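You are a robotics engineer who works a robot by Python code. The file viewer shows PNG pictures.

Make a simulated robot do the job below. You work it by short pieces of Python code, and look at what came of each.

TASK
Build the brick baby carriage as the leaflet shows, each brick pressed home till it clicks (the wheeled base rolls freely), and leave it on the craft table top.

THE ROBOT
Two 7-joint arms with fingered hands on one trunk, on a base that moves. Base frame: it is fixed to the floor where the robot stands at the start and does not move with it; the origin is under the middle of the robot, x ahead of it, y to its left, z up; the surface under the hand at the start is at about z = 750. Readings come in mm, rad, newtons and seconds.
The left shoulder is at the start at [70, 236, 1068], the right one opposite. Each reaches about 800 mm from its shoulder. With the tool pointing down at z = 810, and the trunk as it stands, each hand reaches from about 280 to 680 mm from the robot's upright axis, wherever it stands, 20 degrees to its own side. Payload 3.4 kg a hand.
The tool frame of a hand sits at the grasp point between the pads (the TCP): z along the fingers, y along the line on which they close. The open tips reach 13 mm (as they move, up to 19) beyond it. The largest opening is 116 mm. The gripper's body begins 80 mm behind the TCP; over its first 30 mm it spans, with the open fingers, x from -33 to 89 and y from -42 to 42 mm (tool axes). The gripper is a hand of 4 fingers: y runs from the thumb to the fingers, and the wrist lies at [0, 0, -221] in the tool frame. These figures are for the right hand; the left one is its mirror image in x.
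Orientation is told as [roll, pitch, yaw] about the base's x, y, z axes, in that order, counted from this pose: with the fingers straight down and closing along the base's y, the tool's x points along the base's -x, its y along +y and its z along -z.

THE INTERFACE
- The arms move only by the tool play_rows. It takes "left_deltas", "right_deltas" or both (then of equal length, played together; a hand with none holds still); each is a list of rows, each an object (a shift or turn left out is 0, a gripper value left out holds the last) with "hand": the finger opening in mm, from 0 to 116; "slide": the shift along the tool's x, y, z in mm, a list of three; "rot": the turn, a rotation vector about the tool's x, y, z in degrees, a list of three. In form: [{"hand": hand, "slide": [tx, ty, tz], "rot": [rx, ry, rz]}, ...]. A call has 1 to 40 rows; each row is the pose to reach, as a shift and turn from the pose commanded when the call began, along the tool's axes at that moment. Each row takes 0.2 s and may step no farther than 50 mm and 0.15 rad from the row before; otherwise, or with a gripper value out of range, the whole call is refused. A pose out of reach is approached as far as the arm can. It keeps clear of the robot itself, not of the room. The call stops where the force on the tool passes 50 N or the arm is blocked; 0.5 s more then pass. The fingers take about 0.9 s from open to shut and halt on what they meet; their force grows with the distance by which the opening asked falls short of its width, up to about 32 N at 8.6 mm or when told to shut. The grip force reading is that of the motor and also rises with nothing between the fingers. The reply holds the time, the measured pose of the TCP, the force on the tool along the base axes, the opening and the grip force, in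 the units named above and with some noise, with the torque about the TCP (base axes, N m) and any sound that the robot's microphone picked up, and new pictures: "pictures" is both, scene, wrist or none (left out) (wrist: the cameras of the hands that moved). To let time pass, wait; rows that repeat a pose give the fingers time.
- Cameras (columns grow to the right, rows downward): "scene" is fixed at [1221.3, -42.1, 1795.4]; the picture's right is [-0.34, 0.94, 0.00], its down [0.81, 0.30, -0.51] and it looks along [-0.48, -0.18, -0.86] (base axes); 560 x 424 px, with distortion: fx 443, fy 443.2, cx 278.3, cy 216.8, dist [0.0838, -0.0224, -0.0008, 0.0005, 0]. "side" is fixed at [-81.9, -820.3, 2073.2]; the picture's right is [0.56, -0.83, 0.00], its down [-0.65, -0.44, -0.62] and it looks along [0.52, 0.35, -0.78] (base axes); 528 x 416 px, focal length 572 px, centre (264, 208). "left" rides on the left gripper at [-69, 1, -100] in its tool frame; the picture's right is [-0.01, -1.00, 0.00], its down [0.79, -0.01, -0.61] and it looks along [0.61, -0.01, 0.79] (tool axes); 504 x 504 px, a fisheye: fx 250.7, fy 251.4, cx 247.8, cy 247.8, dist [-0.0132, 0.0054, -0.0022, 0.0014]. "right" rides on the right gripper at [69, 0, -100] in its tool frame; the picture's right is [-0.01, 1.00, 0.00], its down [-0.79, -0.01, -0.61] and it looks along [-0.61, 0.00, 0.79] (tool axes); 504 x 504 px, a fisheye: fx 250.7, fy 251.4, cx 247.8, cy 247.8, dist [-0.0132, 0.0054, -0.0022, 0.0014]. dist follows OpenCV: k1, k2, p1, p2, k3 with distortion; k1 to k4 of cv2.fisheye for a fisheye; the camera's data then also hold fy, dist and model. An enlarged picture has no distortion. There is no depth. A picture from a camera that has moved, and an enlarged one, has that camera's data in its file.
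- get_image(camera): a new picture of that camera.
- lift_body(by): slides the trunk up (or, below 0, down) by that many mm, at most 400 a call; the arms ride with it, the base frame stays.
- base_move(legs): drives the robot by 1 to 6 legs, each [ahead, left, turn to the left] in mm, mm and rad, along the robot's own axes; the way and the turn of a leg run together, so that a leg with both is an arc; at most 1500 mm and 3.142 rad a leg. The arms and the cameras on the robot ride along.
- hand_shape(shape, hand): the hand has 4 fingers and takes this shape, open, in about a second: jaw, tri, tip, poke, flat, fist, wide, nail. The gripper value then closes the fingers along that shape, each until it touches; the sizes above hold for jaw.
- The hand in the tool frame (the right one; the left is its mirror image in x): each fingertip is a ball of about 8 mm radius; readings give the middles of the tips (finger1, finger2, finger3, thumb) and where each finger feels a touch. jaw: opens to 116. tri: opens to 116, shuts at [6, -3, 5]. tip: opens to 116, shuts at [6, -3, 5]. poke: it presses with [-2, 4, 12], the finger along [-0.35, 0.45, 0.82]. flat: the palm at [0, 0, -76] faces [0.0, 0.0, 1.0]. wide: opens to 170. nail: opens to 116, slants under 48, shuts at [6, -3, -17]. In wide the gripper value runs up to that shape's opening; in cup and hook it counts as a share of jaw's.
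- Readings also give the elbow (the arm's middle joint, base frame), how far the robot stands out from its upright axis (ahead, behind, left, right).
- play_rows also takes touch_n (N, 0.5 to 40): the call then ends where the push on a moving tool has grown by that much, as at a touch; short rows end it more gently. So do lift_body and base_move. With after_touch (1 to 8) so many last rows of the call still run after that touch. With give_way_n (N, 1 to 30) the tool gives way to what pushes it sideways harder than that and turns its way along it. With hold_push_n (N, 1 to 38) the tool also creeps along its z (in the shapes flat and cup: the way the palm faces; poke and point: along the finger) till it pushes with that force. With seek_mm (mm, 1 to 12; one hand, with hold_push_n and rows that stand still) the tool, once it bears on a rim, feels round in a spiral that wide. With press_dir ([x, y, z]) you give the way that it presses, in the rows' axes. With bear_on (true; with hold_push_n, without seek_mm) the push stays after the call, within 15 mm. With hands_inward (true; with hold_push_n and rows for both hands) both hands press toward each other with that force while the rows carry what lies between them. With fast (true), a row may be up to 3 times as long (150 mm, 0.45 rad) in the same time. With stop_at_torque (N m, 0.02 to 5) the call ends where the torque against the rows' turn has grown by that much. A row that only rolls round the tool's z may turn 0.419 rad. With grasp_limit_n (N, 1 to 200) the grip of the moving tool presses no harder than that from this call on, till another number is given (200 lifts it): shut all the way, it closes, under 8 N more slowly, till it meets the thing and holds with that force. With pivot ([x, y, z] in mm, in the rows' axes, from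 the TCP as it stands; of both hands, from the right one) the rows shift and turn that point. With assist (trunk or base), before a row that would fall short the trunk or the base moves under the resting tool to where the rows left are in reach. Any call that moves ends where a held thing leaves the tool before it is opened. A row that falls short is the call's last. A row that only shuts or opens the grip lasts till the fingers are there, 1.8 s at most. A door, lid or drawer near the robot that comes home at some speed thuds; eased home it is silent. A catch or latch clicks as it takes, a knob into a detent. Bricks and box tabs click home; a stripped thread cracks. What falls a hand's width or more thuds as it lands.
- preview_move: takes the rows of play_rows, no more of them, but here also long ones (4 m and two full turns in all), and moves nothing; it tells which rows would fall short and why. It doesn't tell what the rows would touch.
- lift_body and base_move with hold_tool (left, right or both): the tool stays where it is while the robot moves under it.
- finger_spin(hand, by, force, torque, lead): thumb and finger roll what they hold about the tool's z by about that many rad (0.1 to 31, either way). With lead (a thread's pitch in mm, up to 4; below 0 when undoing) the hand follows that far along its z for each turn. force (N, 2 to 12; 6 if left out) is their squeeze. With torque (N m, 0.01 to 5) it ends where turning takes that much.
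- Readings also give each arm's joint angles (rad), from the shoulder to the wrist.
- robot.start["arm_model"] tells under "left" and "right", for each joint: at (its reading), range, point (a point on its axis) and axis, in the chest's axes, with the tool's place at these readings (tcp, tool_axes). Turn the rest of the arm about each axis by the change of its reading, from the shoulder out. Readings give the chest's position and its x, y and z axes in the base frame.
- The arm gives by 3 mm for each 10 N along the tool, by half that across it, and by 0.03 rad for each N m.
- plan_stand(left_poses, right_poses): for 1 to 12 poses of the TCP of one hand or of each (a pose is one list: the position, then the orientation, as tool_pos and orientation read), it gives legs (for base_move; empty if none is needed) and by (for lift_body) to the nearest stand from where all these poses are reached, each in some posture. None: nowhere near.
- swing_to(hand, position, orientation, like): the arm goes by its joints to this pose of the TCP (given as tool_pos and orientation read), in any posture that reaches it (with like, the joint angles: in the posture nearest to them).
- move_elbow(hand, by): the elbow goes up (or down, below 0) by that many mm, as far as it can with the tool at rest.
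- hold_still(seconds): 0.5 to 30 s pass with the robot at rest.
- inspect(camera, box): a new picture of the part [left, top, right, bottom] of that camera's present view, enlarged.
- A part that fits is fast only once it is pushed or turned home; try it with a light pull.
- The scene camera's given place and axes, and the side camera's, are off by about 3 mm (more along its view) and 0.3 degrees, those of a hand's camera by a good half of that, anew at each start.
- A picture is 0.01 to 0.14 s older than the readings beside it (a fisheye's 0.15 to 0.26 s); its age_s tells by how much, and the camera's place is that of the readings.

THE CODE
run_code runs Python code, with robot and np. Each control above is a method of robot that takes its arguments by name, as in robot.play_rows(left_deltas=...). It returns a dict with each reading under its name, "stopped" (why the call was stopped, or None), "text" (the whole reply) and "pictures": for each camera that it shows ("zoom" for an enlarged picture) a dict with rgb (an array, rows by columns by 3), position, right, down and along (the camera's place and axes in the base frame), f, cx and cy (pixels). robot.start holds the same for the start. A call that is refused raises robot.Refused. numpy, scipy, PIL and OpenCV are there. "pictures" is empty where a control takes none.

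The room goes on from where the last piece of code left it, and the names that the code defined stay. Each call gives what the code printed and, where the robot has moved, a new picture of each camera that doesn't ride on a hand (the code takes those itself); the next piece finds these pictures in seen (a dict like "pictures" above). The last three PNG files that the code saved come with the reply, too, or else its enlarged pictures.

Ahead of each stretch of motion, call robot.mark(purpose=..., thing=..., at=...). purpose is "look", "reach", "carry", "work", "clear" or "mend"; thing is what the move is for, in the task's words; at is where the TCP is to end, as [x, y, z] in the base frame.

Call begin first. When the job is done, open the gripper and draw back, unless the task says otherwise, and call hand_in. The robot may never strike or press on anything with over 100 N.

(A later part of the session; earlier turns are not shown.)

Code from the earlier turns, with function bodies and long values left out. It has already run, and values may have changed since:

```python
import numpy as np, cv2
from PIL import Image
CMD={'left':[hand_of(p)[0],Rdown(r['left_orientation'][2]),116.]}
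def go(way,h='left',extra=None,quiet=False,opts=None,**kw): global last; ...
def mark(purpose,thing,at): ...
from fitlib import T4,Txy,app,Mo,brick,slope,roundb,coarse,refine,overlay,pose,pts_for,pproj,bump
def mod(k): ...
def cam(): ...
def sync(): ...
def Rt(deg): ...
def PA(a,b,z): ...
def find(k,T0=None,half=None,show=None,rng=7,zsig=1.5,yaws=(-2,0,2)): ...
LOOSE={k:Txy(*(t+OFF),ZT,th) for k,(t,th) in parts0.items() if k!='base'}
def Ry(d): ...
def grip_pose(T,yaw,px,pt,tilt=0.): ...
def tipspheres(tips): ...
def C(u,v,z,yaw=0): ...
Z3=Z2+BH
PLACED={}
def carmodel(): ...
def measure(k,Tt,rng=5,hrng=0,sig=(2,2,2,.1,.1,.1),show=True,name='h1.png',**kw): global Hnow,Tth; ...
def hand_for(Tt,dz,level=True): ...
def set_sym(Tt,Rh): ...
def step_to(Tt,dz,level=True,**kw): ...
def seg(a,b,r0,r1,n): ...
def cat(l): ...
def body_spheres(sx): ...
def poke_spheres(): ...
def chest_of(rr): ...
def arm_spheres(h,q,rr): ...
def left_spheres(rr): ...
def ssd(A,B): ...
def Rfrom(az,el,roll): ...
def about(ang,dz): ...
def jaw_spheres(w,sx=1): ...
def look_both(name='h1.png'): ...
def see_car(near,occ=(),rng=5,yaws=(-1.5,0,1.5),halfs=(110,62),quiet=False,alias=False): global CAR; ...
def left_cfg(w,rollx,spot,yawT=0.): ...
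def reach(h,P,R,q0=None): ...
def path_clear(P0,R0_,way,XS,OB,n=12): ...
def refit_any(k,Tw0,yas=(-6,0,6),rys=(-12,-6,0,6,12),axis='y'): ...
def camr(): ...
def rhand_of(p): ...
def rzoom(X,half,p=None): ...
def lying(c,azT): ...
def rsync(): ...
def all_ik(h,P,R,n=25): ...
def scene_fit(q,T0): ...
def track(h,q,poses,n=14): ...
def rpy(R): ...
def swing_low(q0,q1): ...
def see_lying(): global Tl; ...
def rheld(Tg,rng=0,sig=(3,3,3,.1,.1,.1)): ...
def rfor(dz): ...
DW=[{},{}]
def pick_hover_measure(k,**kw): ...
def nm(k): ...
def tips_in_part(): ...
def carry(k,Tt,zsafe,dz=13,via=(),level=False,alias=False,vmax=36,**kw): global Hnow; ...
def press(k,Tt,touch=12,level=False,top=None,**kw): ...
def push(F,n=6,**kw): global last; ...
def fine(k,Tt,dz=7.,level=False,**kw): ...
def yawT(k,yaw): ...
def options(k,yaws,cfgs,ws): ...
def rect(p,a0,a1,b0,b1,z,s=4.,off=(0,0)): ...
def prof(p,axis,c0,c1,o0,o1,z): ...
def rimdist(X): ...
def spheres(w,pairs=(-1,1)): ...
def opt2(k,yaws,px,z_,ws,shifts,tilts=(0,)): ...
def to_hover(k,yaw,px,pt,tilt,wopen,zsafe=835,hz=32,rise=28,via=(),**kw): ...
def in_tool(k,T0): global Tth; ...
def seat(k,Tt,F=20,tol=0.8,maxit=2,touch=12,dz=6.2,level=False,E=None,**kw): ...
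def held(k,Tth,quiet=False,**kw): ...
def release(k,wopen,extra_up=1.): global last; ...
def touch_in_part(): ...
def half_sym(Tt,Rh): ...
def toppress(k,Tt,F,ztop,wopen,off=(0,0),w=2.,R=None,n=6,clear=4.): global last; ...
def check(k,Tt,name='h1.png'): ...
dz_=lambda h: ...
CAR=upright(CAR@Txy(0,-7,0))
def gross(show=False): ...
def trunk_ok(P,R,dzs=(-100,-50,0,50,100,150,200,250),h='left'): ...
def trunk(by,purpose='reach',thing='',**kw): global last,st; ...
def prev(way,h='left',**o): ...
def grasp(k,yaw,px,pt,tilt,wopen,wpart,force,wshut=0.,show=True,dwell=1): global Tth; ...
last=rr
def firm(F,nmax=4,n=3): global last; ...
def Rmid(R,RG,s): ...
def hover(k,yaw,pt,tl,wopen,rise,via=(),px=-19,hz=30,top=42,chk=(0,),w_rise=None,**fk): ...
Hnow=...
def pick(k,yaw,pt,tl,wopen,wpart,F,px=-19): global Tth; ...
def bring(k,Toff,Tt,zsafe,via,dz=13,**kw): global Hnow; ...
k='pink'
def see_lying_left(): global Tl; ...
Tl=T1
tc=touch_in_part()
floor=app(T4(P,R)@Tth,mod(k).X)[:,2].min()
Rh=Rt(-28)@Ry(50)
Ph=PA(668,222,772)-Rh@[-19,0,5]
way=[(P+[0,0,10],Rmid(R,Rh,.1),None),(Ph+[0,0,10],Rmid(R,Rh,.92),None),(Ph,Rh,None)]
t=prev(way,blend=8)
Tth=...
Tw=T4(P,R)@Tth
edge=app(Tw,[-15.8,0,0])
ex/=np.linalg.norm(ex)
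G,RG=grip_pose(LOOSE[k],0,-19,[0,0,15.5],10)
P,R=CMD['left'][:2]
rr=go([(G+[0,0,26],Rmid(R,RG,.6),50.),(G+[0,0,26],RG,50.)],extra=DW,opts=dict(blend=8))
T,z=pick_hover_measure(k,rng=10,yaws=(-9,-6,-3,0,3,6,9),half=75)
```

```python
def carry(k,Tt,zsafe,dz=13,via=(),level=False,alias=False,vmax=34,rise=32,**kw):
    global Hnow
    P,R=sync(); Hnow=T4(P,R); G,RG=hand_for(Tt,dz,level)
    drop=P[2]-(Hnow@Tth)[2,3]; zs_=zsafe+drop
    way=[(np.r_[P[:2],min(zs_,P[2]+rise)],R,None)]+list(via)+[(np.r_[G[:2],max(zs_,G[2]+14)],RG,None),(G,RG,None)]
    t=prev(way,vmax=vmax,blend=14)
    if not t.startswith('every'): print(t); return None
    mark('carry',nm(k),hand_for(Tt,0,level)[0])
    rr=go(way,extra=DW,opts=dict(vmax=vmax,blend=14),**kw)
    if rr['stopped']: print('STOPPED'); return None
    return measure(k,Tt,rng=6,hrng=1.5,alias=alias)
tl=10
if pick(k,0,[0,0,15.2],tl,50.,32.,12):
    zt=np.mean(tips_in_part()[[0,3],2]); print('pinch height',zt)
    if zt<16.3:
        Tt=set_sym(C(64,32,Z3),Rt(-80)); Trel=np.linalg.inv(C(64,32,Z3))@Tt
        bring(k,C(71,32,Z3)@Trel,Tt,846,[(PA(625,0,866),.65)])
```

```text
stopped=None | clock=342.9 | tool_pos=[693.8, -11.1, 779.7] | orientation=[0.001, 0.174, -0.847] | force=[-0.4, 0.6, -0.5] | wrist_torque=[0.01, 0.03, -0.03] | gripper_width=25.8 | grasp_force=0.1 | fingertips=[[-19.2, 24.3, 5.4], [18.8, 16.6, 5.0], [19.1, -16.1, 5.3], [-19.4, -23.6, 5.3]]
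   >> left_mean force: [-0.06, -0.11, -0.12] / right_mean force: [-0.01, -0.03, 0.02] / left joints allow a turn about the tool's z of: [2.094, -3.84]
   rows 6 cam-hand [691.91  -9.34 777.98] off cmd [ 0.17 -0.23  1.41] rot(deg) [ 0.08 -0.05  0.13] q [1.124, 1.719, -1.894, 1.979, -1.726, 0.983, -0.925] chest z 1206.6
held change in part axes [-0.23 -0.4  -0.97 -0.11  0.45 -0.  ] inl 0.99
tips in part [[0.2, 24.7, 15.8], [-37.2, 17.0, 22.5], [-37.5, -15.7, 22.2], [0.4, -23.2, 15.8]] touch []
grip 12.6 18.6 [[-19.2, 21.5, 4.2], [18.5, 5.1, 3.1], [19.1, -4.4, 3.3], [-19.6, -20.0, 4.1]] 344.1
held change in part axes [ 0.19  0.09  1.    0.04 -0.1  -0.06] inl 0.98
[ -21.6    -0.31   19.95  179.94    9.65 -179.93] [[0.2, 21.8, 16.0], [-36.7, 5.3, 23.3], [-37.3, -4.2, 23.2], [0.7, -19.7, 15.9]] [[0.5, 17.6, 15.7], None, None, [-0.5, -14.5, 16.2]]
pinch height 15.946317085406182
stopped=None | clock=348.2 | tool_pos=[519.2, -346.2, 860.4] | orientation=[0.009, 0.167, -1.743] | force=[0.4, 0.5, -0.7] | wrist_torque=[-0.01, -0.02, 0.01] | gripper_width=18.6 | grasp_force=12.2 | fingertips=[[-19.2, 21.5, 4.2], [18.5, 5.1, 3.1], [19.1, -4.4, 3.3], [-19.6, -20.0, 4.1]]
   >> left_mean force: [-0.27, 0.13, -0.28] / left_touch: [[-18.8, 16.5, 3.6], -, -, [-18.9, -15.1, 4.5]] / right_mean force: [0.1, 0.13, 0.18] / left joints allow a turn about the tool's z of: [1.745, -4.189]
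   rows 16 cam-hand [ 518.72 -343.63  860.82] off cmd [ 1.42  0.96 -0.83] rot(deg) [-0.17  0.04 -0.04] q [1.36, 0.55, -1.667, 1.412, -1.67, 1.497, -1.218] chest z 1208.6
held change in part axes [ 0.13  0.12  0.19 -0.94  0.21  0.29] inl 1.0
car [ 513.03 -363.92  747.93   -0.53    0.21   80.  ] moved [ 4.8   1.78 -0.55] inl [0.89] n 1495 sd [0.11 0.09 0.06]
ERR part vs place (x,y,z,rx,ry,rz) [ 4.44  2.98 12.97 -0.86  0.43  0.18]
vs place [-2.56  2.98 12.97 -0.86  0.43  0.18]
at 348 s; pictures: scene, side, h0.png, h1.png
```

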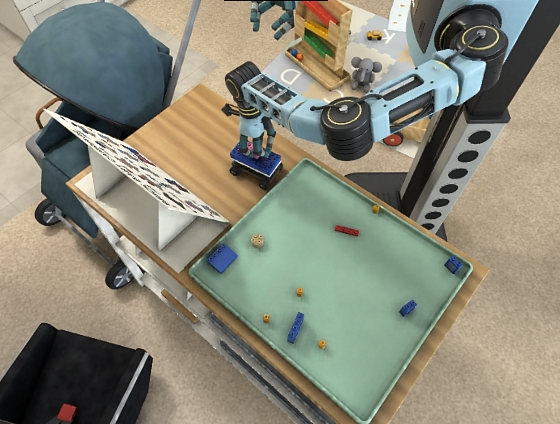

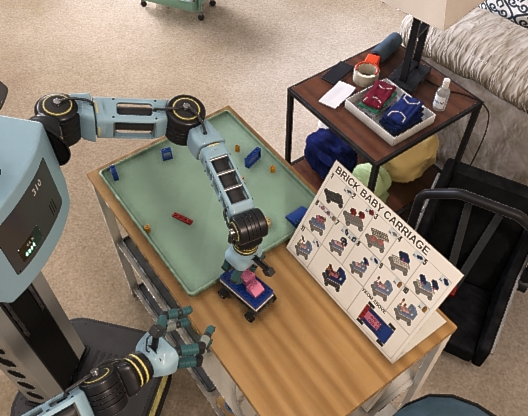

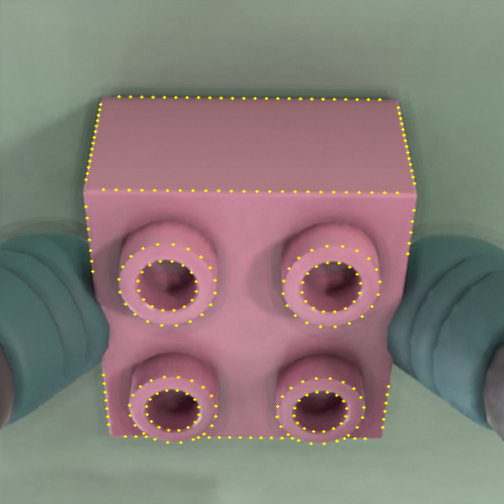

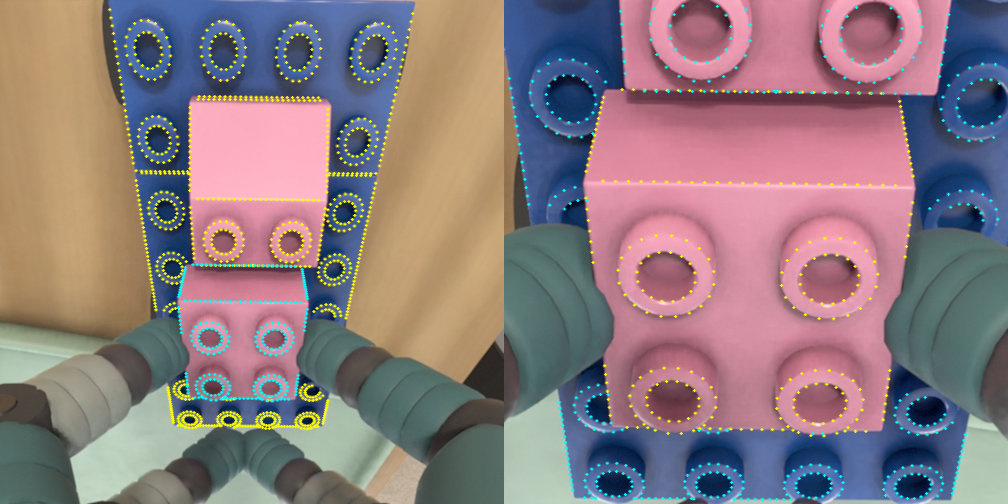

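```python
Tb=C(64.3,32,Z3)@Trel
ck=seat(k,Tb,F=18,dz=6.0,level=True,touch=14)
print(touch_in_part())
```

```text
held change in part axes [ 0.27  0.02  0.16  0.06 -0.33  0.04] inl 0.9
car [ 512.93 -364.41  746.86   -0.63    0.33   80.04] moved [-0.5   0.02 -1.08] inl [0.9] n 1547 sd [0.1  0.09 0.06]
ERR part vs place (x,y,z,rx,ry,rz) [-0.47  1.62  7.66  0.02 -0.19  0.19]
held change in part axes [ 0.08 -0.05  0.09  0.09 -0.07 -0.05] inl 0.87
car [ 510.2  -362.48  746.9    -0.45    0.16   80.03] moved [1.43 3.03 0.09] inl [0.89] n 1580 sd [0.1  0.09 0.06]
ERR part vs place (x,y,z,rx,ry,rz) [ 0.3   0.29  6.9   0.19 -0.35 -0.32]
stopped=stopped in row 8 (left hand): the force on the tool changed by as much as was asked; the commanded pose now lies on the row's line, as far along as the tool got | clock=352.1 | tool_pos=[514.1, -348.5, 851.7] | orientation=[0.021, 0.158, -1.739] | force=[1.0, 0.2, 3.5] | wrist_torque=[-0.07, -0.01, 0.02] | gripper_width=18.7 | grasp_force=12.5 | fingertips=[[-19.0, 21.5, 3.9], [18.5, 5.1, 3.1], [19.1, -4.4, 3.3], [-19.0, -21.2, 4.9]]
   >> left_touch: [[-19.2, 16.2, 4.0], -, -, [-19.0, -14.9, 4.4]] / left joints allow a turn about the tool's z of: [1.745, -4.189] / stopped in row 8 (left hand): the force on the tool changed by as much as was asked; the commanded pose now lies on the row's line, as far along as the tool got
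   rows 8 cam-hand [ 512.97 -345.43  851.28] off cmd [ 0.28 -1.73  9.73] rot(deg) [-0.46  0.03  0.25] q [1.346, 0.532, -1.676, 1.405, -1.695, 1.477, -1.201] chest z 1208.5
stopped=None | clock=353.7 | tool_pos=[514.0, -349.4, 850.6] | orientation=[0.024, 0.156, -1.737] | force=[1.6, -0.3, 17.2] | wrist_torque=[-0.31, 0.04, -0.02] | gripper_width=19.1 | grasp_force=12.0 | fingertips=[[-19.0, 21.5, 3.9], [18.5, 5.1, 3.1], [19.1, -4.4, 3.3], [-19.3, -20.4, 4.1]]
   >> left_mean force: [1.32, -0.24, 12.95] / left_touch: [[-19.2, 15.3, 4.2], -, -, [-19.4, -14.6, 4.3]] / right_mean force: [-0.19, -0.02, -0.08] / left joints allow a turn about the tool's z of: [1.745, -4.189]
held change in part axes [-0.21  0.02  2.03  0.44  0.47 -0.22] inl 0.87
car [ 511.39 -366.41  746.57   -0.51    0.2    80.08] moved [-3.67 -1.86 -0.36] inl [0.92] n 1494 sd [0.1  0.09 0.06]
ERR part vs place (x,y,z,rx,ry,rz) [-0.82 -0.98  4.03  0.65 -0.22  0.08]
tips in part [[-0.2, 21.6, 13.9], [-37.1, 5.1, 20.7], [-37.7, -4.4, 20.6], [0.1, -20.3, 13.4]] no click
[[-0.1, 15.4, 13.6], None, None, [0.1, -14.5, 13.2]]
at 354 s; pictures: scene, side, h1.png
```

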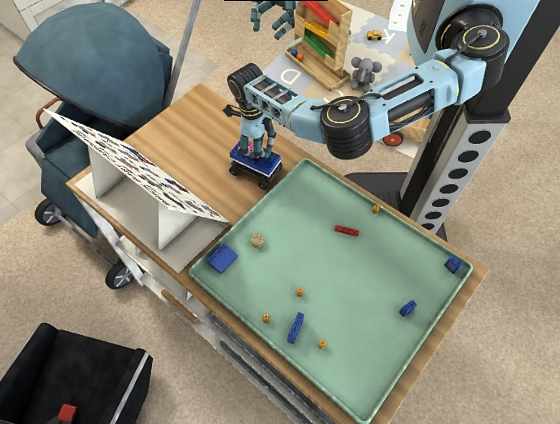

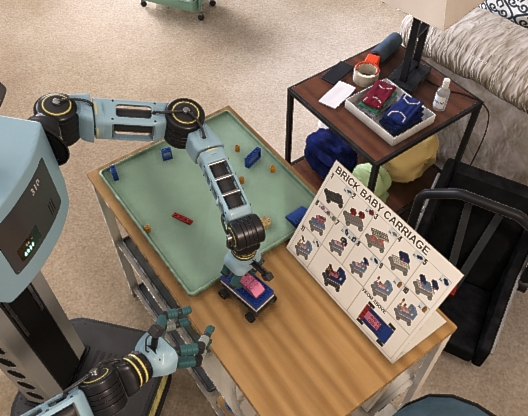

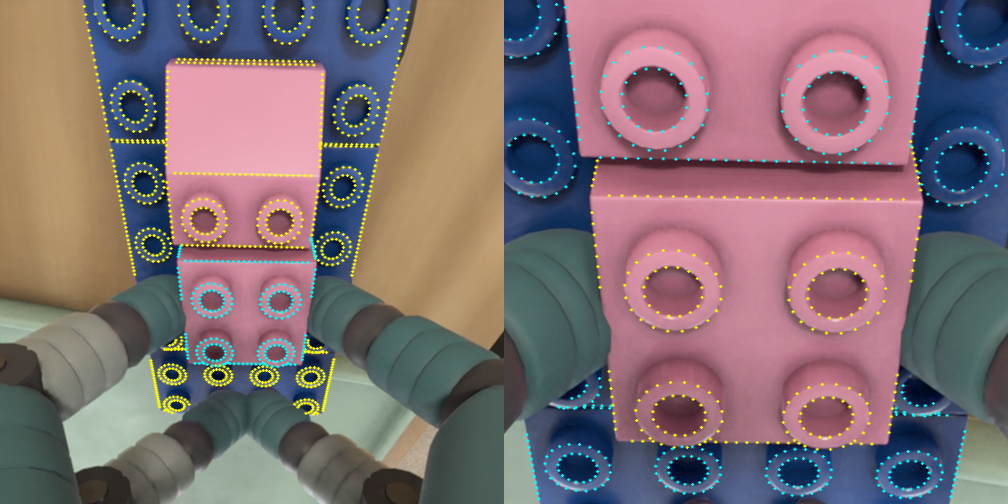

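```python
def ease_shift(k,Tt,dz=5.4):
    """from a press that missed: unload and correct in one small move"""
    global last
    Fz=max(0,last['left_force'][2]); P,R=Hnow[:3,3],Hnow[:3,:3]
    G,RG=hand_for(Tt,dz,False); d=G-P; up_=np.array([0,0,d[2]+0.3*Fz])
    f=lambda v:[float(x) for x in R.T@v]
    mark('mend',nm(k),G)
    last=robot.play_rows(left_deltas=[dict(slide=f(up_))]+[dict(slide=f(up_+d*[1,1,0]))]*3); sync(); print(last['left_force'])
    return measure(k,Tt,rng=2.5,yaws=(0,),hrng=1.5,show=False)
E=ease_shift(k,Tt)
```

```text
[-0.7, 0.1, 4.7]
held change in part axes [ 0.17 -0.31 -1.    0.2  -0.48  0.03] inl 0.88
car [ 511.54 -365.77  747.79   -0.48    0.21   80.01] moved [ 0.65 -0.04  1.23] inl [0.91] n 1562 sd [0.1  0.09 0.06]
ERR part vs place (x,y,z,rx,ry,rz) [-1.04 -0.95  4.1   0.79 -0.27  0.03]
at 355 s; pictures: scene, side, 1294_zoom.png, 1296_zoom.png, 1297_zoom.png
```

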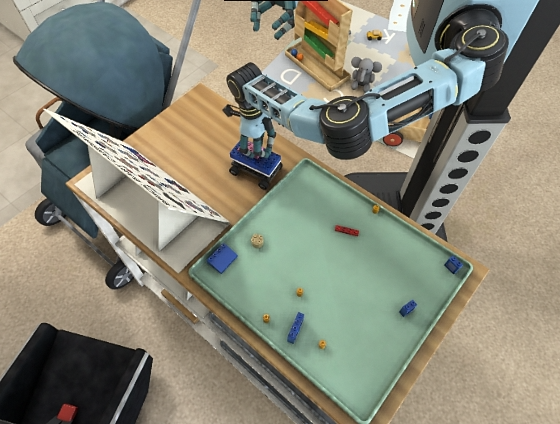

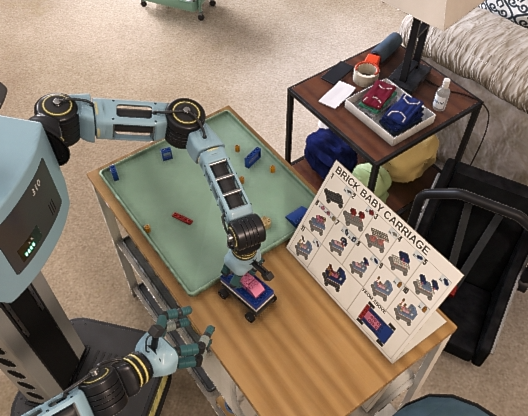

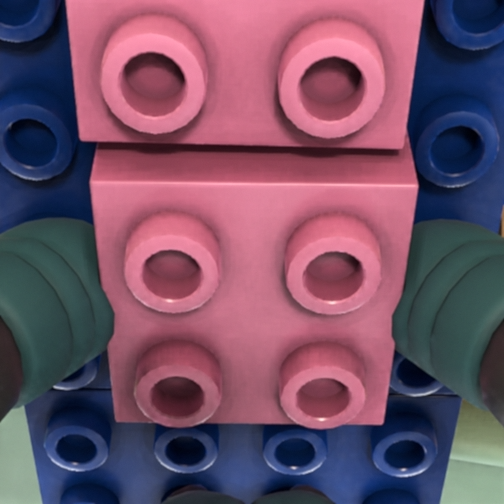

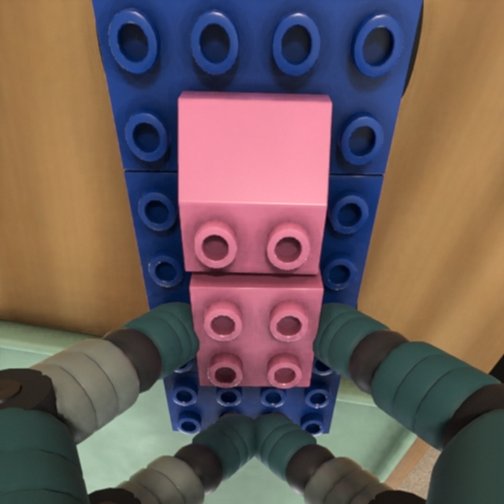

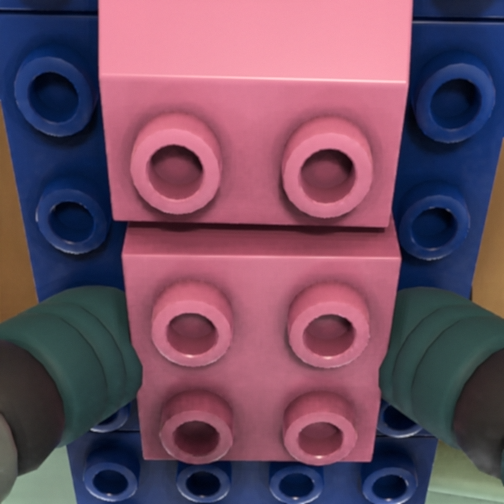

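```python
R=Hnow[:3,:3]; f=lambda v:[float(x) for x in R.T@np.array(v,float)]
last=robot.play_rows(left_deltas=[dict(slide=f([0,0,3.6]))]*3); sync(); print(last['left_force'])
E=measure(k,Tt,rng=2.5,yaws=(0,),hrng=1.5)
```

```text
[0.2, -0.4, 0.2]
held change in part axes [-0.04 -0.06 -0.63  0.62  0.01 -0.11] inl 0.85
car [ 511.78 -365.56  749.05   -0.46    0.08   80.01] moved [ 0.25 -0.21  1.26] inl [0.91] n 1574 sd [0.1  0.09 0.06]
ERR part vs place (x,y,z,rx,ry,rz) [-1.02 -0.14  4.25  1.39  0.   -0.1 ]
at 355 s; pictures: scene, side, h1.png
```

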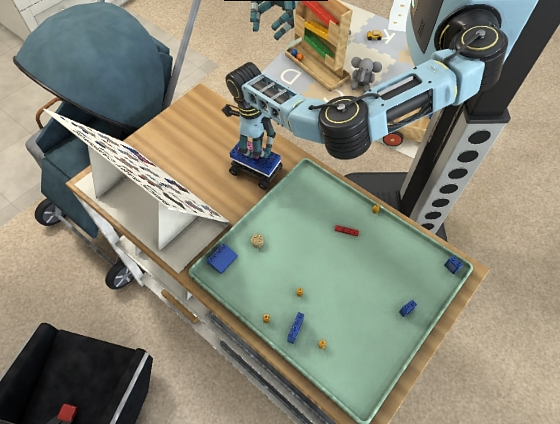

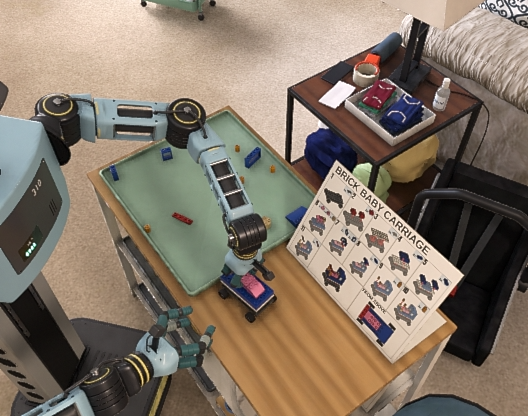

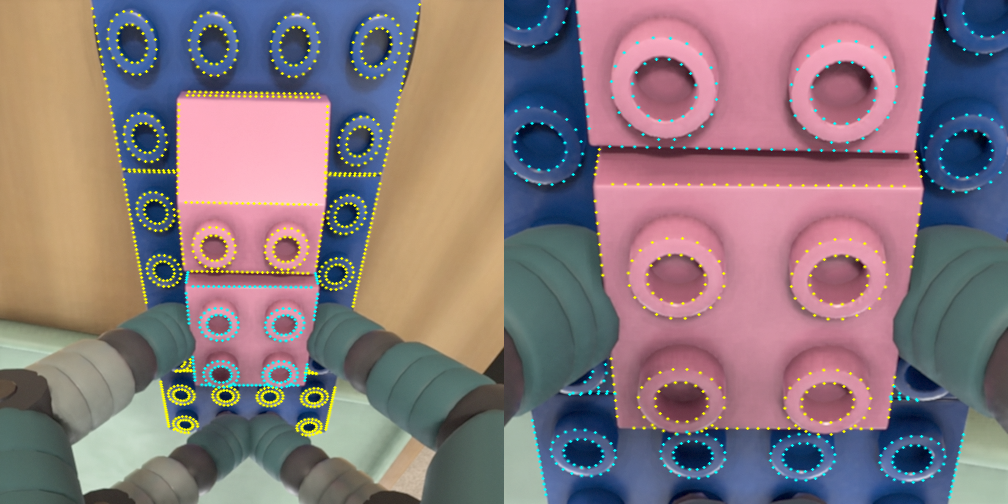

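```python
Tb=C(63.6,32,Z3)@Trel
E=fine(k,Tb,dz=5.4,level=True,show=False)
print(pose(np.linalg.inv(CAR@Tt)@Hnow@Tth))
if np.abs((np.linalg.inv(CAR@Tt)@Hnow@Tth)[:2,3]).max()<0.7:
    ck=seat(k,Tt,F=18,level=True,touch=14,grasp_limit_n=18); print(touch_in_part())
```

```text
held change in part axes [-0.    0.03 -0.03  0.2   0.03 -0.03] inl 0.85
car [ 511.75 -366.51  747.23   -0.11    0.15   79.91] moved [-0.94 -0.12 -1.82] inl [0.9] n 1531 sd [0.1  0.09 0.06]
ERR part vs place (x,y,z,rx,ry,rz) [-1.12  0.06  5.68  0.66  0.21 -0.12]
[-0.72  0.06  5.68  0.66  0.21 -0.12]
at 356 s; pictures: scene, side, 1310_zoom.png, 1312_zoom.png, 1313_zoom.png
```

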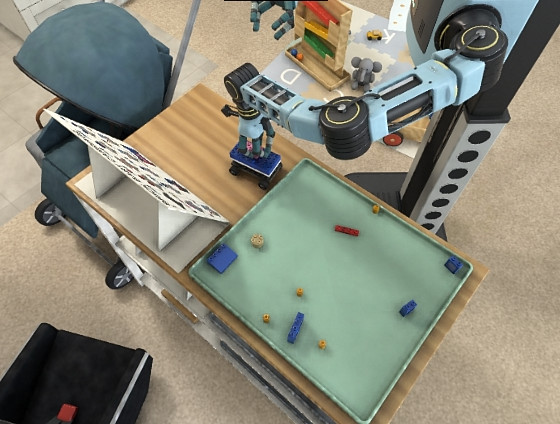

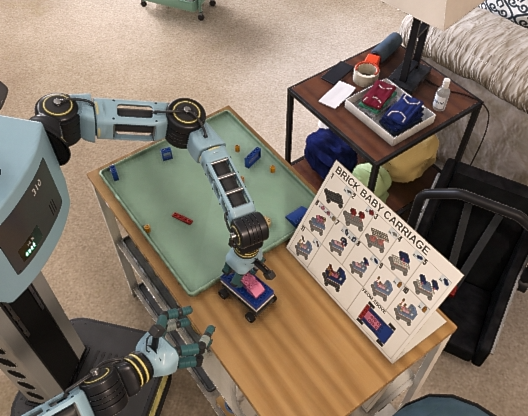

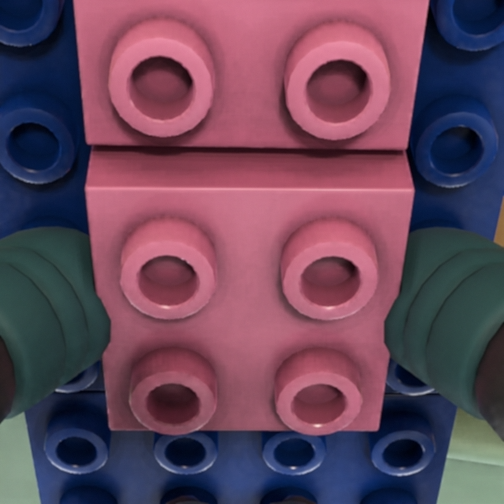

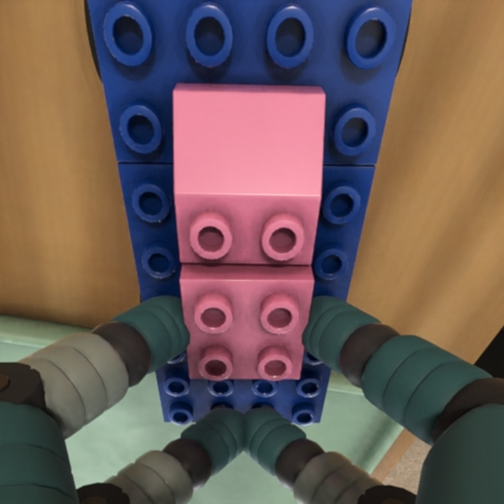

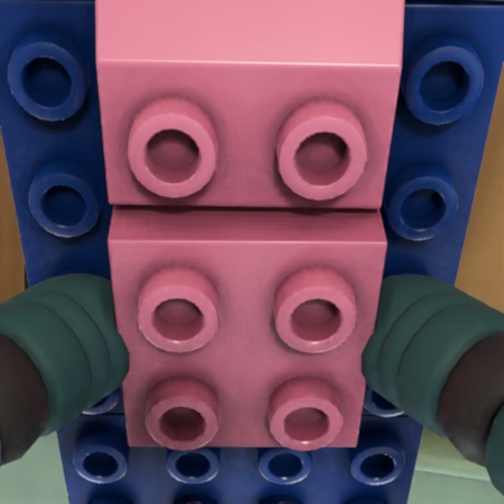

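```python
ck=seat(k,Tb,F=18,level=True,touch=14,maxit=0,grasp_limit_n=18); print(touch_in_part())
```

```text
stopped=None | clock=358.1 | tool_pos=[515.6, -352.0, 847.5] | orientation=[-0.011, 0.158, -1.746] | force=[0.6, -0.5, 9.8] | wrist_torque=[-0.18, 0.04, 0.0] | gripper_width=18.6 | grasp_force=17.9 | fingertips=[[-19.0, 21.5, 3.9], [18.5, 5.1, 3.1], [19.1, -4.4, 3.3], [-19.4, -19.7, 3.8]]
   >> left_touch: [[-18.7, 15.6, 2.9], -, -, [-18.4, -15.5, 3.7]] / left joints allow a turn about the tool's z of: [1.745, -4.189]
   rows 8 cam-hand [ 515.64 -349.17  846.49] off cmd [ 0.19 -0.41  4.99] rot(deg) [-0.64  0.03  0.09] q [1.33, 0.525, -1.663, 1.361, -1.674, 1.464, -1.244] chest z 1209.9
stopped=None | clock=359.8 | tool_pos=[516.1, -352.0, 848.0] | orientation=[-0.007, 0.153, -1.742] | force=[0.8, -0.7, 17.0] | wrist_torque=[-0.31, -0.02, 0.02] | gripper_width=18.9 | grasp_force=17.6 | fingertips=[[-19.0, 21.5, 3.9], [18.5, 5.1, 3.1], [19.1, -4.4, 3.3], [-19.4, -19.7, 3.8]]
   >> left_mean force: [0.93, -0.05, 14.16] / left_touch: [[-18.5, 16.8, 4.0], -, -, [-18.8, -15.5, 4.5]] / right_mean force: [0.07, -0.43, -0.18] / left joints allow a turn about the tool's z of: [1.745, -4.189] / heard: click
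held change in part axes [-0.17  0.37  1.59 -0.33  1.05  0.1 ] inl 0.86
car [ 511.09 -369.    747.45   -0.38    0.12   80.04] moved [-2.57  0.21  0.21] inl [0.91] n 1440 sd [0.09 0.09 0.06]
ERR part vs place (x,y,z,rx,ry,rz) [-0.5  -0.03  0.06 -0.5   0.12  0.01]
tips in part [[-0.3, 21.7, 13.7], [-37.3, 5.4, 20.3], [-37.9, -4.1, 20.3], [0.1, -19.5, 14.0]] CLICK
[[-0.8, 17.0, 13.7], None, None, [-0.6, -15.3, 13.4]]
at 360 s; pictures: scene, side, h1.png
```

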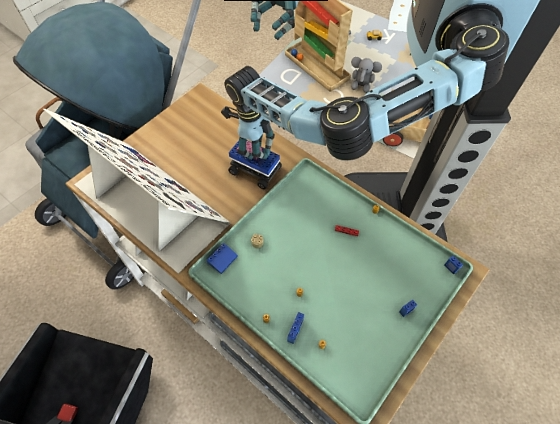

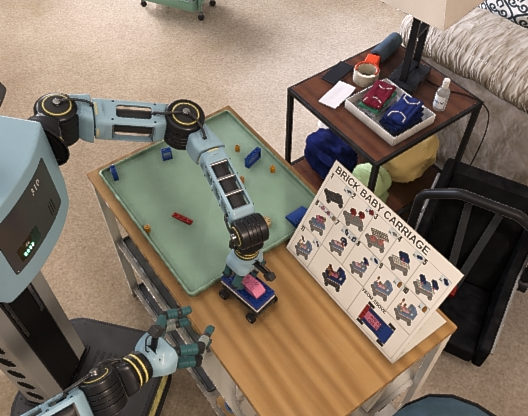

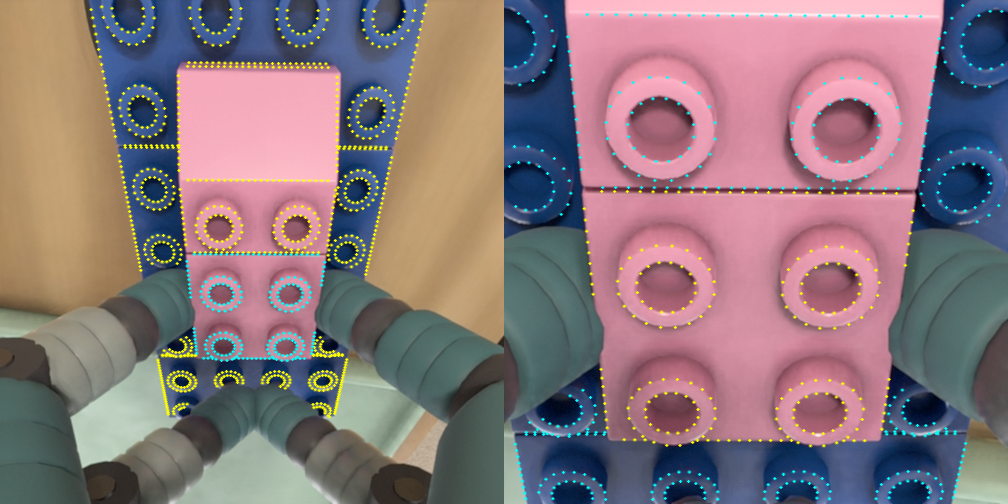

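```python
release(k,50.)
PLACED[k]=C(64,32,Z3); mcar=carmodel(); del LOOSE[k]
k='tan'; tl=0
hover(k,270,[0,0,15],tl,50.,34,via=[(PA(690,-50,868),.6,None)],chk=(32,0),top=44)
```

```text
released [-0.2, 0.1, 0.6] 50.3 None []
stopped=None | clock=364.1 | tool_pos=[732.0, -257.5, 803.8] | orientation=[-0.006, 0.016, -1.521] | force=[0.2, 0.3, -0.4] | wrist_torque=[0.02, 0.0, 0.01] | gripper_width=49.6 | grasp_force=0.1 | fingertips=[[-19.2, 33.9, 4.1], [18.9, 31.9, 5.2], [19.2, -33.4, 4.0], [-18.9, -32.4, 4.8]]
   >> left_mean force: [0.27, -0.3, -0.08] / right_mean force: [0.0, -0.17, 0.12] / left joints allow a turn about the tool's z of: [1.396, -4.538]
   rows 10 cam-hand [ 730.23 -254.29  801.59] off cmd [ 0.66  3.16 -1.41] rot(deg) [ 0.93  0.33 -0.2 ] q [1.196, 1.077, -1.63, 1.405, -1.684, 1.171, -1.522] chest z 1208.3
tan [ 731.82 -274.4   752.48    0.11    0.08    2.76] inl 0.97 sd [0.06 0.1  0.24] shift [ 1.27  2.02 -0.52]
clear [(50.0, 31.0, 'roof'), (32, 33.2, 'roof'), (0, 37.5, 'roof')]
side car vs belief [ 3.43 -2.38 -0.27 -0.11  0.02  0.31] inl 0.87
scene car vs belief [ 2.05 -4.29 -0.7  -0.07 -0.14  0.08] inl 0.69
at 364 s; pictures: scene, side, h1.png
```

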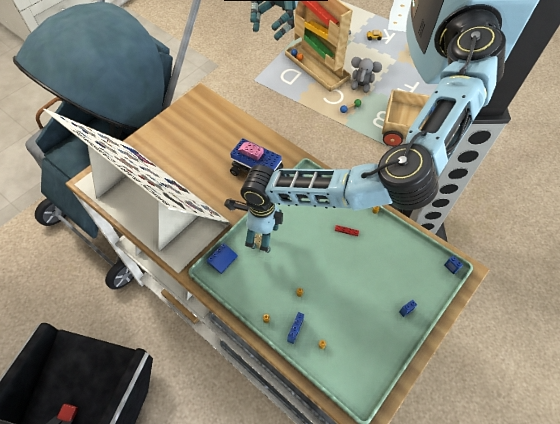

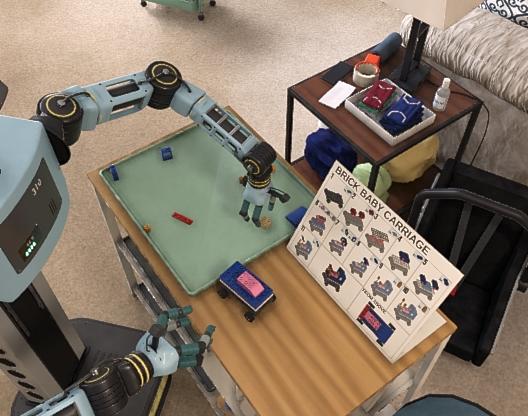

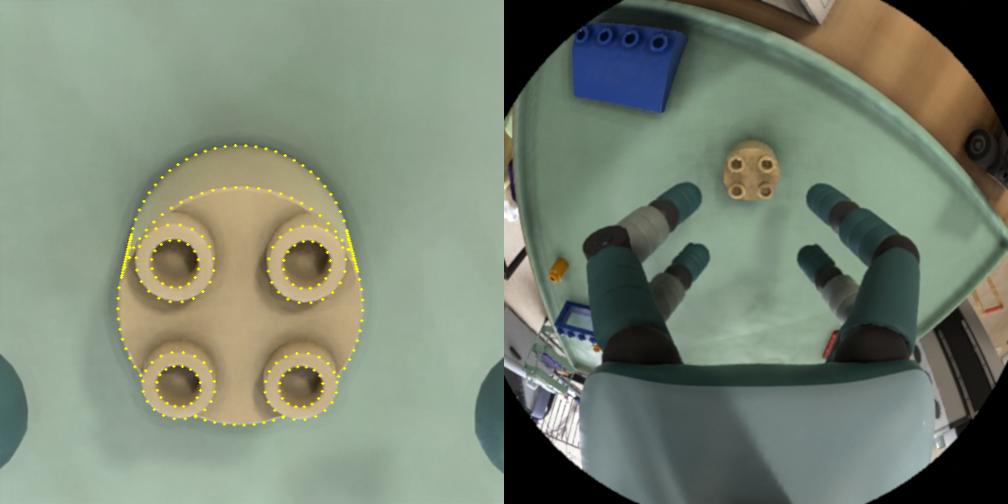

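```python
Tr,zr=find('roof',T0=LOOSE['roof'],zsig=2,rng=6,yaws=(-4,-2,0,2,4)); Image.fromarray(overlay(zr,[(mod('roof'),Tr)],s=1)).save('r.png')
X=mod('roof').X; print(X.min(0),X.max(0), np.degrees(pose(Tr)[5]*np.pi/180))
if pick(k,270,[0,0,15.2],tl,50.,32.,12):
    tp=tips_in_part(); zt=np.mean(tp[[0,3],2]); print('pinch height',zt)
    if zt<16.6:
        Tt=set_sym(C(96,32,Z3),Rt(-80)); Trel=np.linalg.inv(C(96,32,Z3))@Tt
        bring(k,C(103,32,Z3)@Trel,Tt,846,[(PA(700,-40,862),.5)])
```

```text
roof [ 804.88 -341.94  750.36    0.      0.05   71.92] inl 0.37 sd [0.15 0.07 0.27] shift [-2.63  0.58 -2.64]
[-23.8 -31.8   0. ] [23.8  31.8  23.55] 71.91606628099844
stopped=None | clock=366.7 | tool_pos=[732.0, -259.3, 773.3] | orientation=[0.0, 0.0, -1.521] | force=[-0.5, -0.4, -0.3] | wrist_torque=[0.04, 0.01, 0.02] | gripper_width=24.4 | grasp_force=0.1 | fingertips=[[-19.9, 25.2, 5.0], [19.3, 12.3, 5.0], [18.8, -14.7, 5.0], [-19.3, -23.9, 5.2]]
   >> left_mean force: [0.09, -0.06, -0.03] / right_mean force: [0.1, 0.06, -0.08] / left joints allow a turn about the tool's z of: [1.396, -4.538]
   rows 6 cam-hand [ 730.47 -256.21  772.28] off cmd [-0.43 -0.79 -0.39] rot(deg) [-0.09 -0.09  0.07] q [1.14, 1.035, -1.641, 1.34, -1.696, 1.089, -1.534] chest z 1208.3
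held change in part axes [-0.26  0.94  0.71  0.34  0.19  0.04] inl 0.97
tips in part [[25.4, -1.8, 14.6], [12.5, 37.4, 14.3], [-14.5, 37.0, 14.2], [-23.7, -1.1, 14.2]] touch []
grip 11.8 16.9 [[-18.7, 21.8, 3.9], [19.5, 5.4, 4.8], [18.6, -5.1, 5.7], [-20.1, -19.6, 4.6]] 368.2
held change in part axes [ 0.28  0.32  0.78 -0.07  0.75  0.01] inl 0.96
[ -17.74    0.02   18.71 -179.73   -0.94   89.94] [[21.5, -0.9, 15.2], [5.2, 37.3, 13.8], [-5.3, 36.4, 12.8], [-19.9, -2.3, 13.8]] [[16.9, -0.1, 15.0], None, None, [-14.6, -0.6, 14.4]]
pinch height 14.48182565835179
stopped=None | clock=371.0 | tool_pos=[520.0, -316.3, 856.4] | orientation=[0.023, -0.004, -1.738] | force=[0.3, -1.2, -0.7] | wrist_torque=[0.02, 0.01, -0.01] | gripper_width=16.7 | grasp_force=12.0 | fingertips=[[-18.7, 21.8, 3.9], [19.5, 5.4, 4.8], [19.1, -5.8, 4.9], [-20.1, -19.6, 4.6]]
   >> left_mean force: [-0.22, -0.2, -0.34] / left_touch: [[-18.6, 17.7, 4.3], -, -, [-18.0, -14.9, 3.8]] / right_mean force: [-0.16, -0.25, 0.16] / left joints allow a turn about the tool's z of: [1.92, -4.189]
   rows 11 cam-hand [ 519.26 -314.76  855.99] off cmd [-0.68 -2.14  0.24] rot(deg) [ 0.27 -0.17  0.42] q [1.325, 0.775, -1.667, 1.756, -1.824, 1.351, -1.072] chest z 1208.5
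held change in part axes [-0.06 -0.13  0.22 -0.25  0.08 -0.08] inl 0.96
car [ 511.64 -365.59  748.23   -0.32    0.22   80.05] moved [3.46 0.04 0.78] inl [0.94] n 1339 sd [0.11 0.11 0.08]
ERR part vs place (x,y,z,rx,ry,rz) [-0.23 -5.87 12.64  0.15 -0.1   0.32]
vs place [-0.23  1.13 12.64  0.15 -0.1   0.32]
at 371 s; pictures: scene, side, r.png, h0.png, h1.png
```

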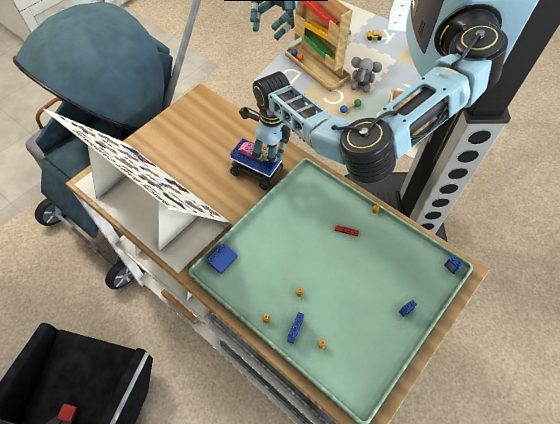

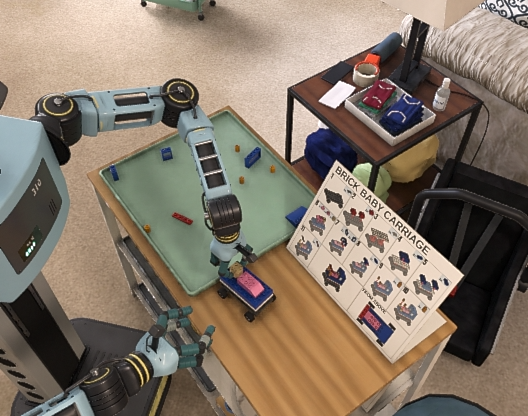

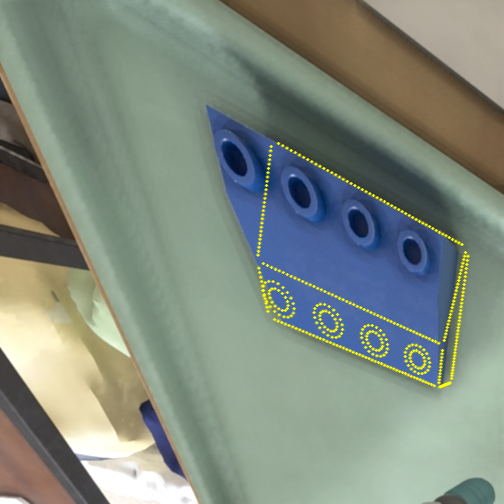

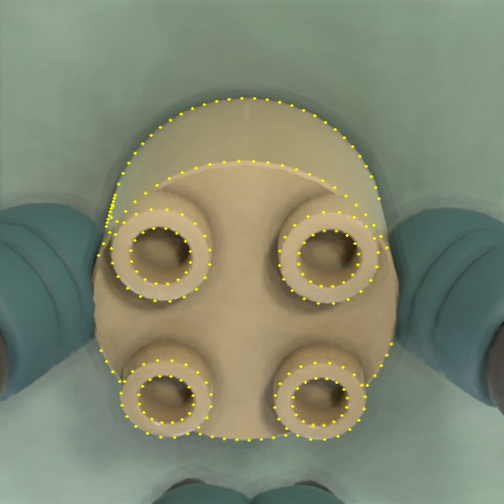

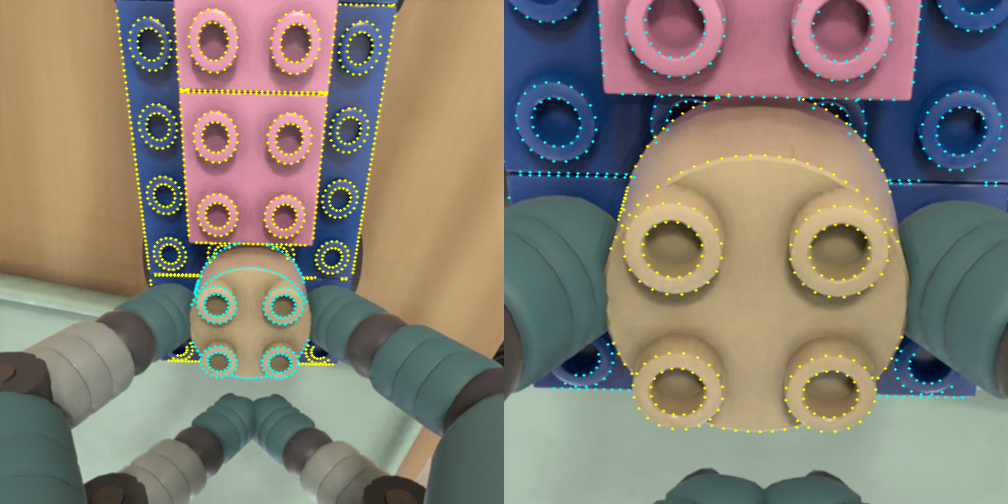

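```python
def seat(k,Tt,F=20,tol=0.6,maxit=3,touch=14,dz=6.0,level=True,lim=1.0,**kw):
    E=np.linalg.inv(CAR@Tt)@Hnow@Tth
    for i in range(maxit):
        if np.hypot(*E[:2,3])<(tol if i<2 else lim) and E[2,3]<8.5: break
        E=fine(k,Tt,dz=dz,show=False,level=level)
    if np.hypot(*E[:2,3])>lim+.3: print('not aligned'); return False
    rr=press(k,Tt,touch=touch,top=min(5.2,E[2,3]-.5),level=False,**kw); ck='click' in rr['text']; pop='pop' in rr['text']
    if not ck and F:
        E=measure(k,Tt,rng=2.5,yaws=(0,),hrng=2,show=False)
        if E[2,3]>3.6 and np.hypot(*E[:2,3])>0.9: print('on top of the studs'); return False
        rr=push(F); ck='click' in rr['text']; pop|='pop' in rr['text']
    E=measure(k,Tt,rng=2.5,yaws=(0,),hrng=2); print('tips in part',tips_in_part().round(1).tolist(),'CLICK' if ck else 'no click','POP' if pop else '')
    return ck
ck=seat(k,Tt,F=18,grasp_limit_n=16); print(touch_in_part())
```

```text
held change in part axes [-0.   -0.07  0.06 -0.11  0.02 -0.02] inl 0.92
car [ 510.71 -365.41  747.34    0.01    0.74   80.1 ] moved [ 0.02  0.95 -0.88] inl [0.94] n 1284 sd [0.11 0.11 0.08]
ERR part vs place (x,y,z,rx,ry,rz) [ 0.94  0.68  5.87  0.13 -0.05 -0.19]
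held change in part axes [-0.   -0.08  0.03 -0.13 -0.01 -0.01] inl 0.92
car [ 512.13 -362.93  747.03   -0.32    0.27   80.03] moved [ 2.69 -0.97 -0.27] inl [0.94] n 1377 sd [0.11 0.09 0.07]
ERR part vs place (x,y,z,rx,ry,rz) [-0.5  -0.06  5.36 -0.57  0.16 -0.15]
stopped=None | clock=374.8 | tool_pos=[519.7, -318.2, 844.2] | orientation=[0.023, -0.022, -1.744] | force=[0.5, -0.2, 10.6] | wrist_torque=[-0.16, 0.01, 0.03] | gripper_width=16.7 | grasp_force=15.6 | fingertips=[[-19.0, 20.8, 4.1], [19.5, 5.4, 4.8], [19.0, -5.3, 5.2], [-20.1, -19.6, 4.6]]
   >> left_touch: [[-18.1, 16.0, 4.0], -, -, [-18.6, -15.5, 4.1]] / left joints allow a turn about the tool's z of: [1.92, -4.189]
   rows 8 cam-hand [ 519.94 -314.95  840.9 ] off cmd [-0.18 -1.94  4.01] rot(deg) [-0.47 -0.08 -0.05] q [1.3, 0.768, -1.674, 1.733, -1.848, 1.311, -1.084] chest z 1209.4
held change in part axes [-0.19  0.39  1.16  1.27 -0.53  0.22] inl 0.91
car [ 511.76 -364.95  745.15   -0.27    0.28   80.13] moved [-2.05  0.02 -1.89] inl [0.94] n 1253 sd [0.11 0.1  0.08]
ERR part vs place (x,y,z,rx,ry,rz) [ 0.03  0.22  2.19  0.26 -0.57  0.07]
stopped=None | clock=376.4 | tool_pos=[519.7, -317.3, 844.0] | orientation=[0.023, -0.029, -1.745] | force=[0.9, 0.0, 18.1] | wrist_torque=[-0.33, 0.09, 0.03] | gripper_width=16.7 | grasp_force=15.7 | fingertips=[[-19.0, 20.8, 4.1], [19.5, 5.4, 4.8], [19.0, -5.3, 5.2], [-20.1, -19.6, 4.6]]
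   >> left_mean force: [0.94, -0.42, 15.18] / left_touch: [[-18.3, 16.8, 5.4], -, -, [-18.8, -16.9, 5.7]] / right_mean force: [0.04, -0.27, 0.17] / left joints allow a turn about the tool's z of: [1.92, -4.189]
held change in part axes [ 0.16 -0.07  0.17  0.01  0.09  0.06] inl 0.89
car [ 511.05 -366.2   748.43   -0.31    0.42   80.08] moved [-1.36  0.46  3.28] inl [0.93] n 1321 sd [0.11 0.1  0.08]
ERR part vs place (x,y,z,rx,ry,rz) [-0.02  0.13  0.81 -0.01 -0.38  0.14]
tips in part [[20.7, -1.1, 13.2], [5.5, 37.4, 11.6], [-5.2, 36.9, 11.1], [-19.7, -2.1, 12.3]] no click 
[[16.7, -0.4, 11.9], None, None, [-17.0, -0.8, 11.2]]
at 376 s; pictures: scene, side, h1.png
```

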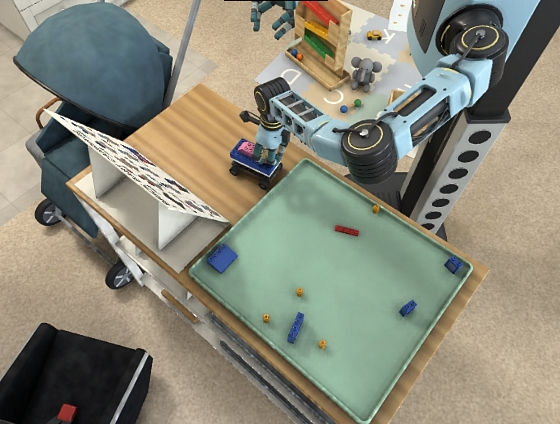

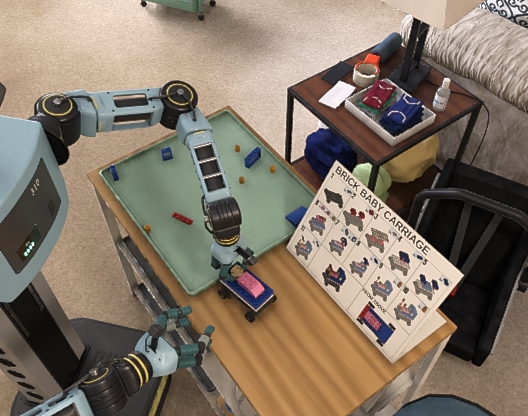

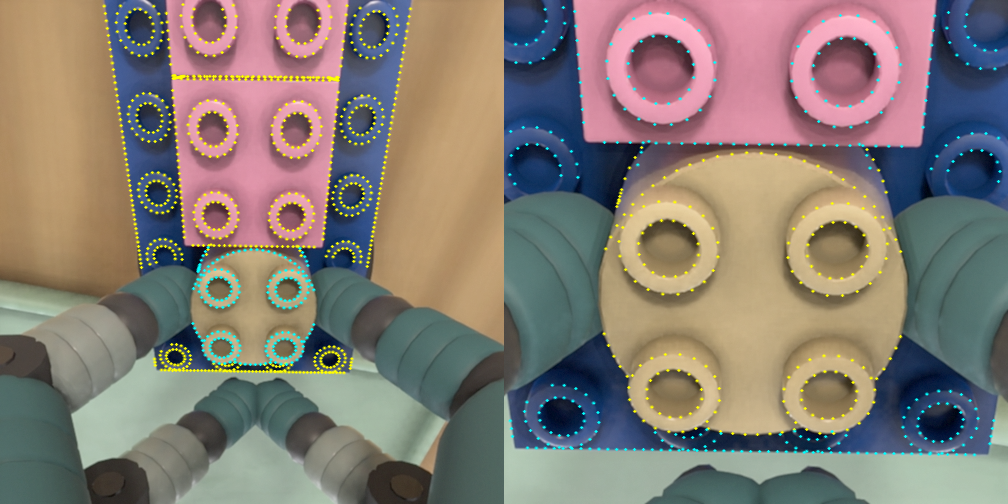

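```python
def repress(k,Tt,wopen,Fg,F,up_=4.):
    global last
    Fz=max(0,last['left_force'][2]); R=Hnow[:3,:3]; f=lambda h:[float(x) for x in R.T@np.array([0,0,h])]
    mark('mend',nm(k),Hnow[:3,3]+[0,0,up_]); u=0.42*Fz
    last=robot.play_rows(left_deltas=[dict(slide=f(u*.8)),dict(slide=f(u),hand=wopen),dict(slide=f(u+up_)),dict(slide=f(u+up_)),dict(slide=f(u+up_),hand=0.)],grasp_limit_n=Fg); firm(Fg,n=3,nmax=5)
    mark('work',nm(k),Hnow[:3,3]); rr=push(F,n=5); ck='click' in rr['text']
    E=measure(k,Tt,rng=2.5,yaws=(0,),hrng=5); print('tips in part',tips_in_part().round(1).tolist(),'CLICK' if ck else 'no click'); return ck
ck=repress(k,Tt,40.,16,18,up_=3.5)
```

```text
grip 14.9 16.6 [[-18.4, 22.9, 4.9], [19.0, 5.4, 5.0], [19.5, -6.6, 5.3], [-18.4, -22.5, 4.8]] 378.8
stopped=None | clock=380.1 | tool_pos=[520.9, -317.4, 843.6] | orientation=[0.024, -0.026, -1.745] | force=[0.7, 0.2, 17.1] | wrist_torque=[-0.3, 0.04, 0.03] | gripper_width=18.1 | grasp_force=15.8 | fingertips=[[-19.0, 22.4, 3.4], [19.3, 3.9, 4.3], [19.4, -6.6, 4.1], [-19.2, -18.6, 4.2]]
   >> left_mean force: [0.86, -0.31, 12.4] / left_touch: [[-19.2, 18.1, 5.1], -, -, [-19.2, -15.1, 4.6]] / right_mean force: [0.0, -0.1, 0.41] / left joints allow a turn about the tool's z of: [1.92, -4.189] / heard: click
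held change in part axes [ 0.39  0.51 -1.25  0.24  0.23 -0.09] inl 0.9
car [ 512.29 -365.77  747.38   -0.44    0.45   80.  ] moved [ 0.65 -1.14 -1.05] inl [0.92] n 1310 sd [0.11 0.1  0.08]
ERR part vs place (x,y,z,rx,ry,rz) [ 0.01  0.14 -0.25  0.28 -0.31  0.16]
tips in part [[21.8, -1.5, 15.3], [3.5, 36.8, 13.2], [-7.0, 36.9, 13.3], [-19.1, -1.7, 13.9]] CLICK
at 380 s; pictures: scene, side, h1.png
```

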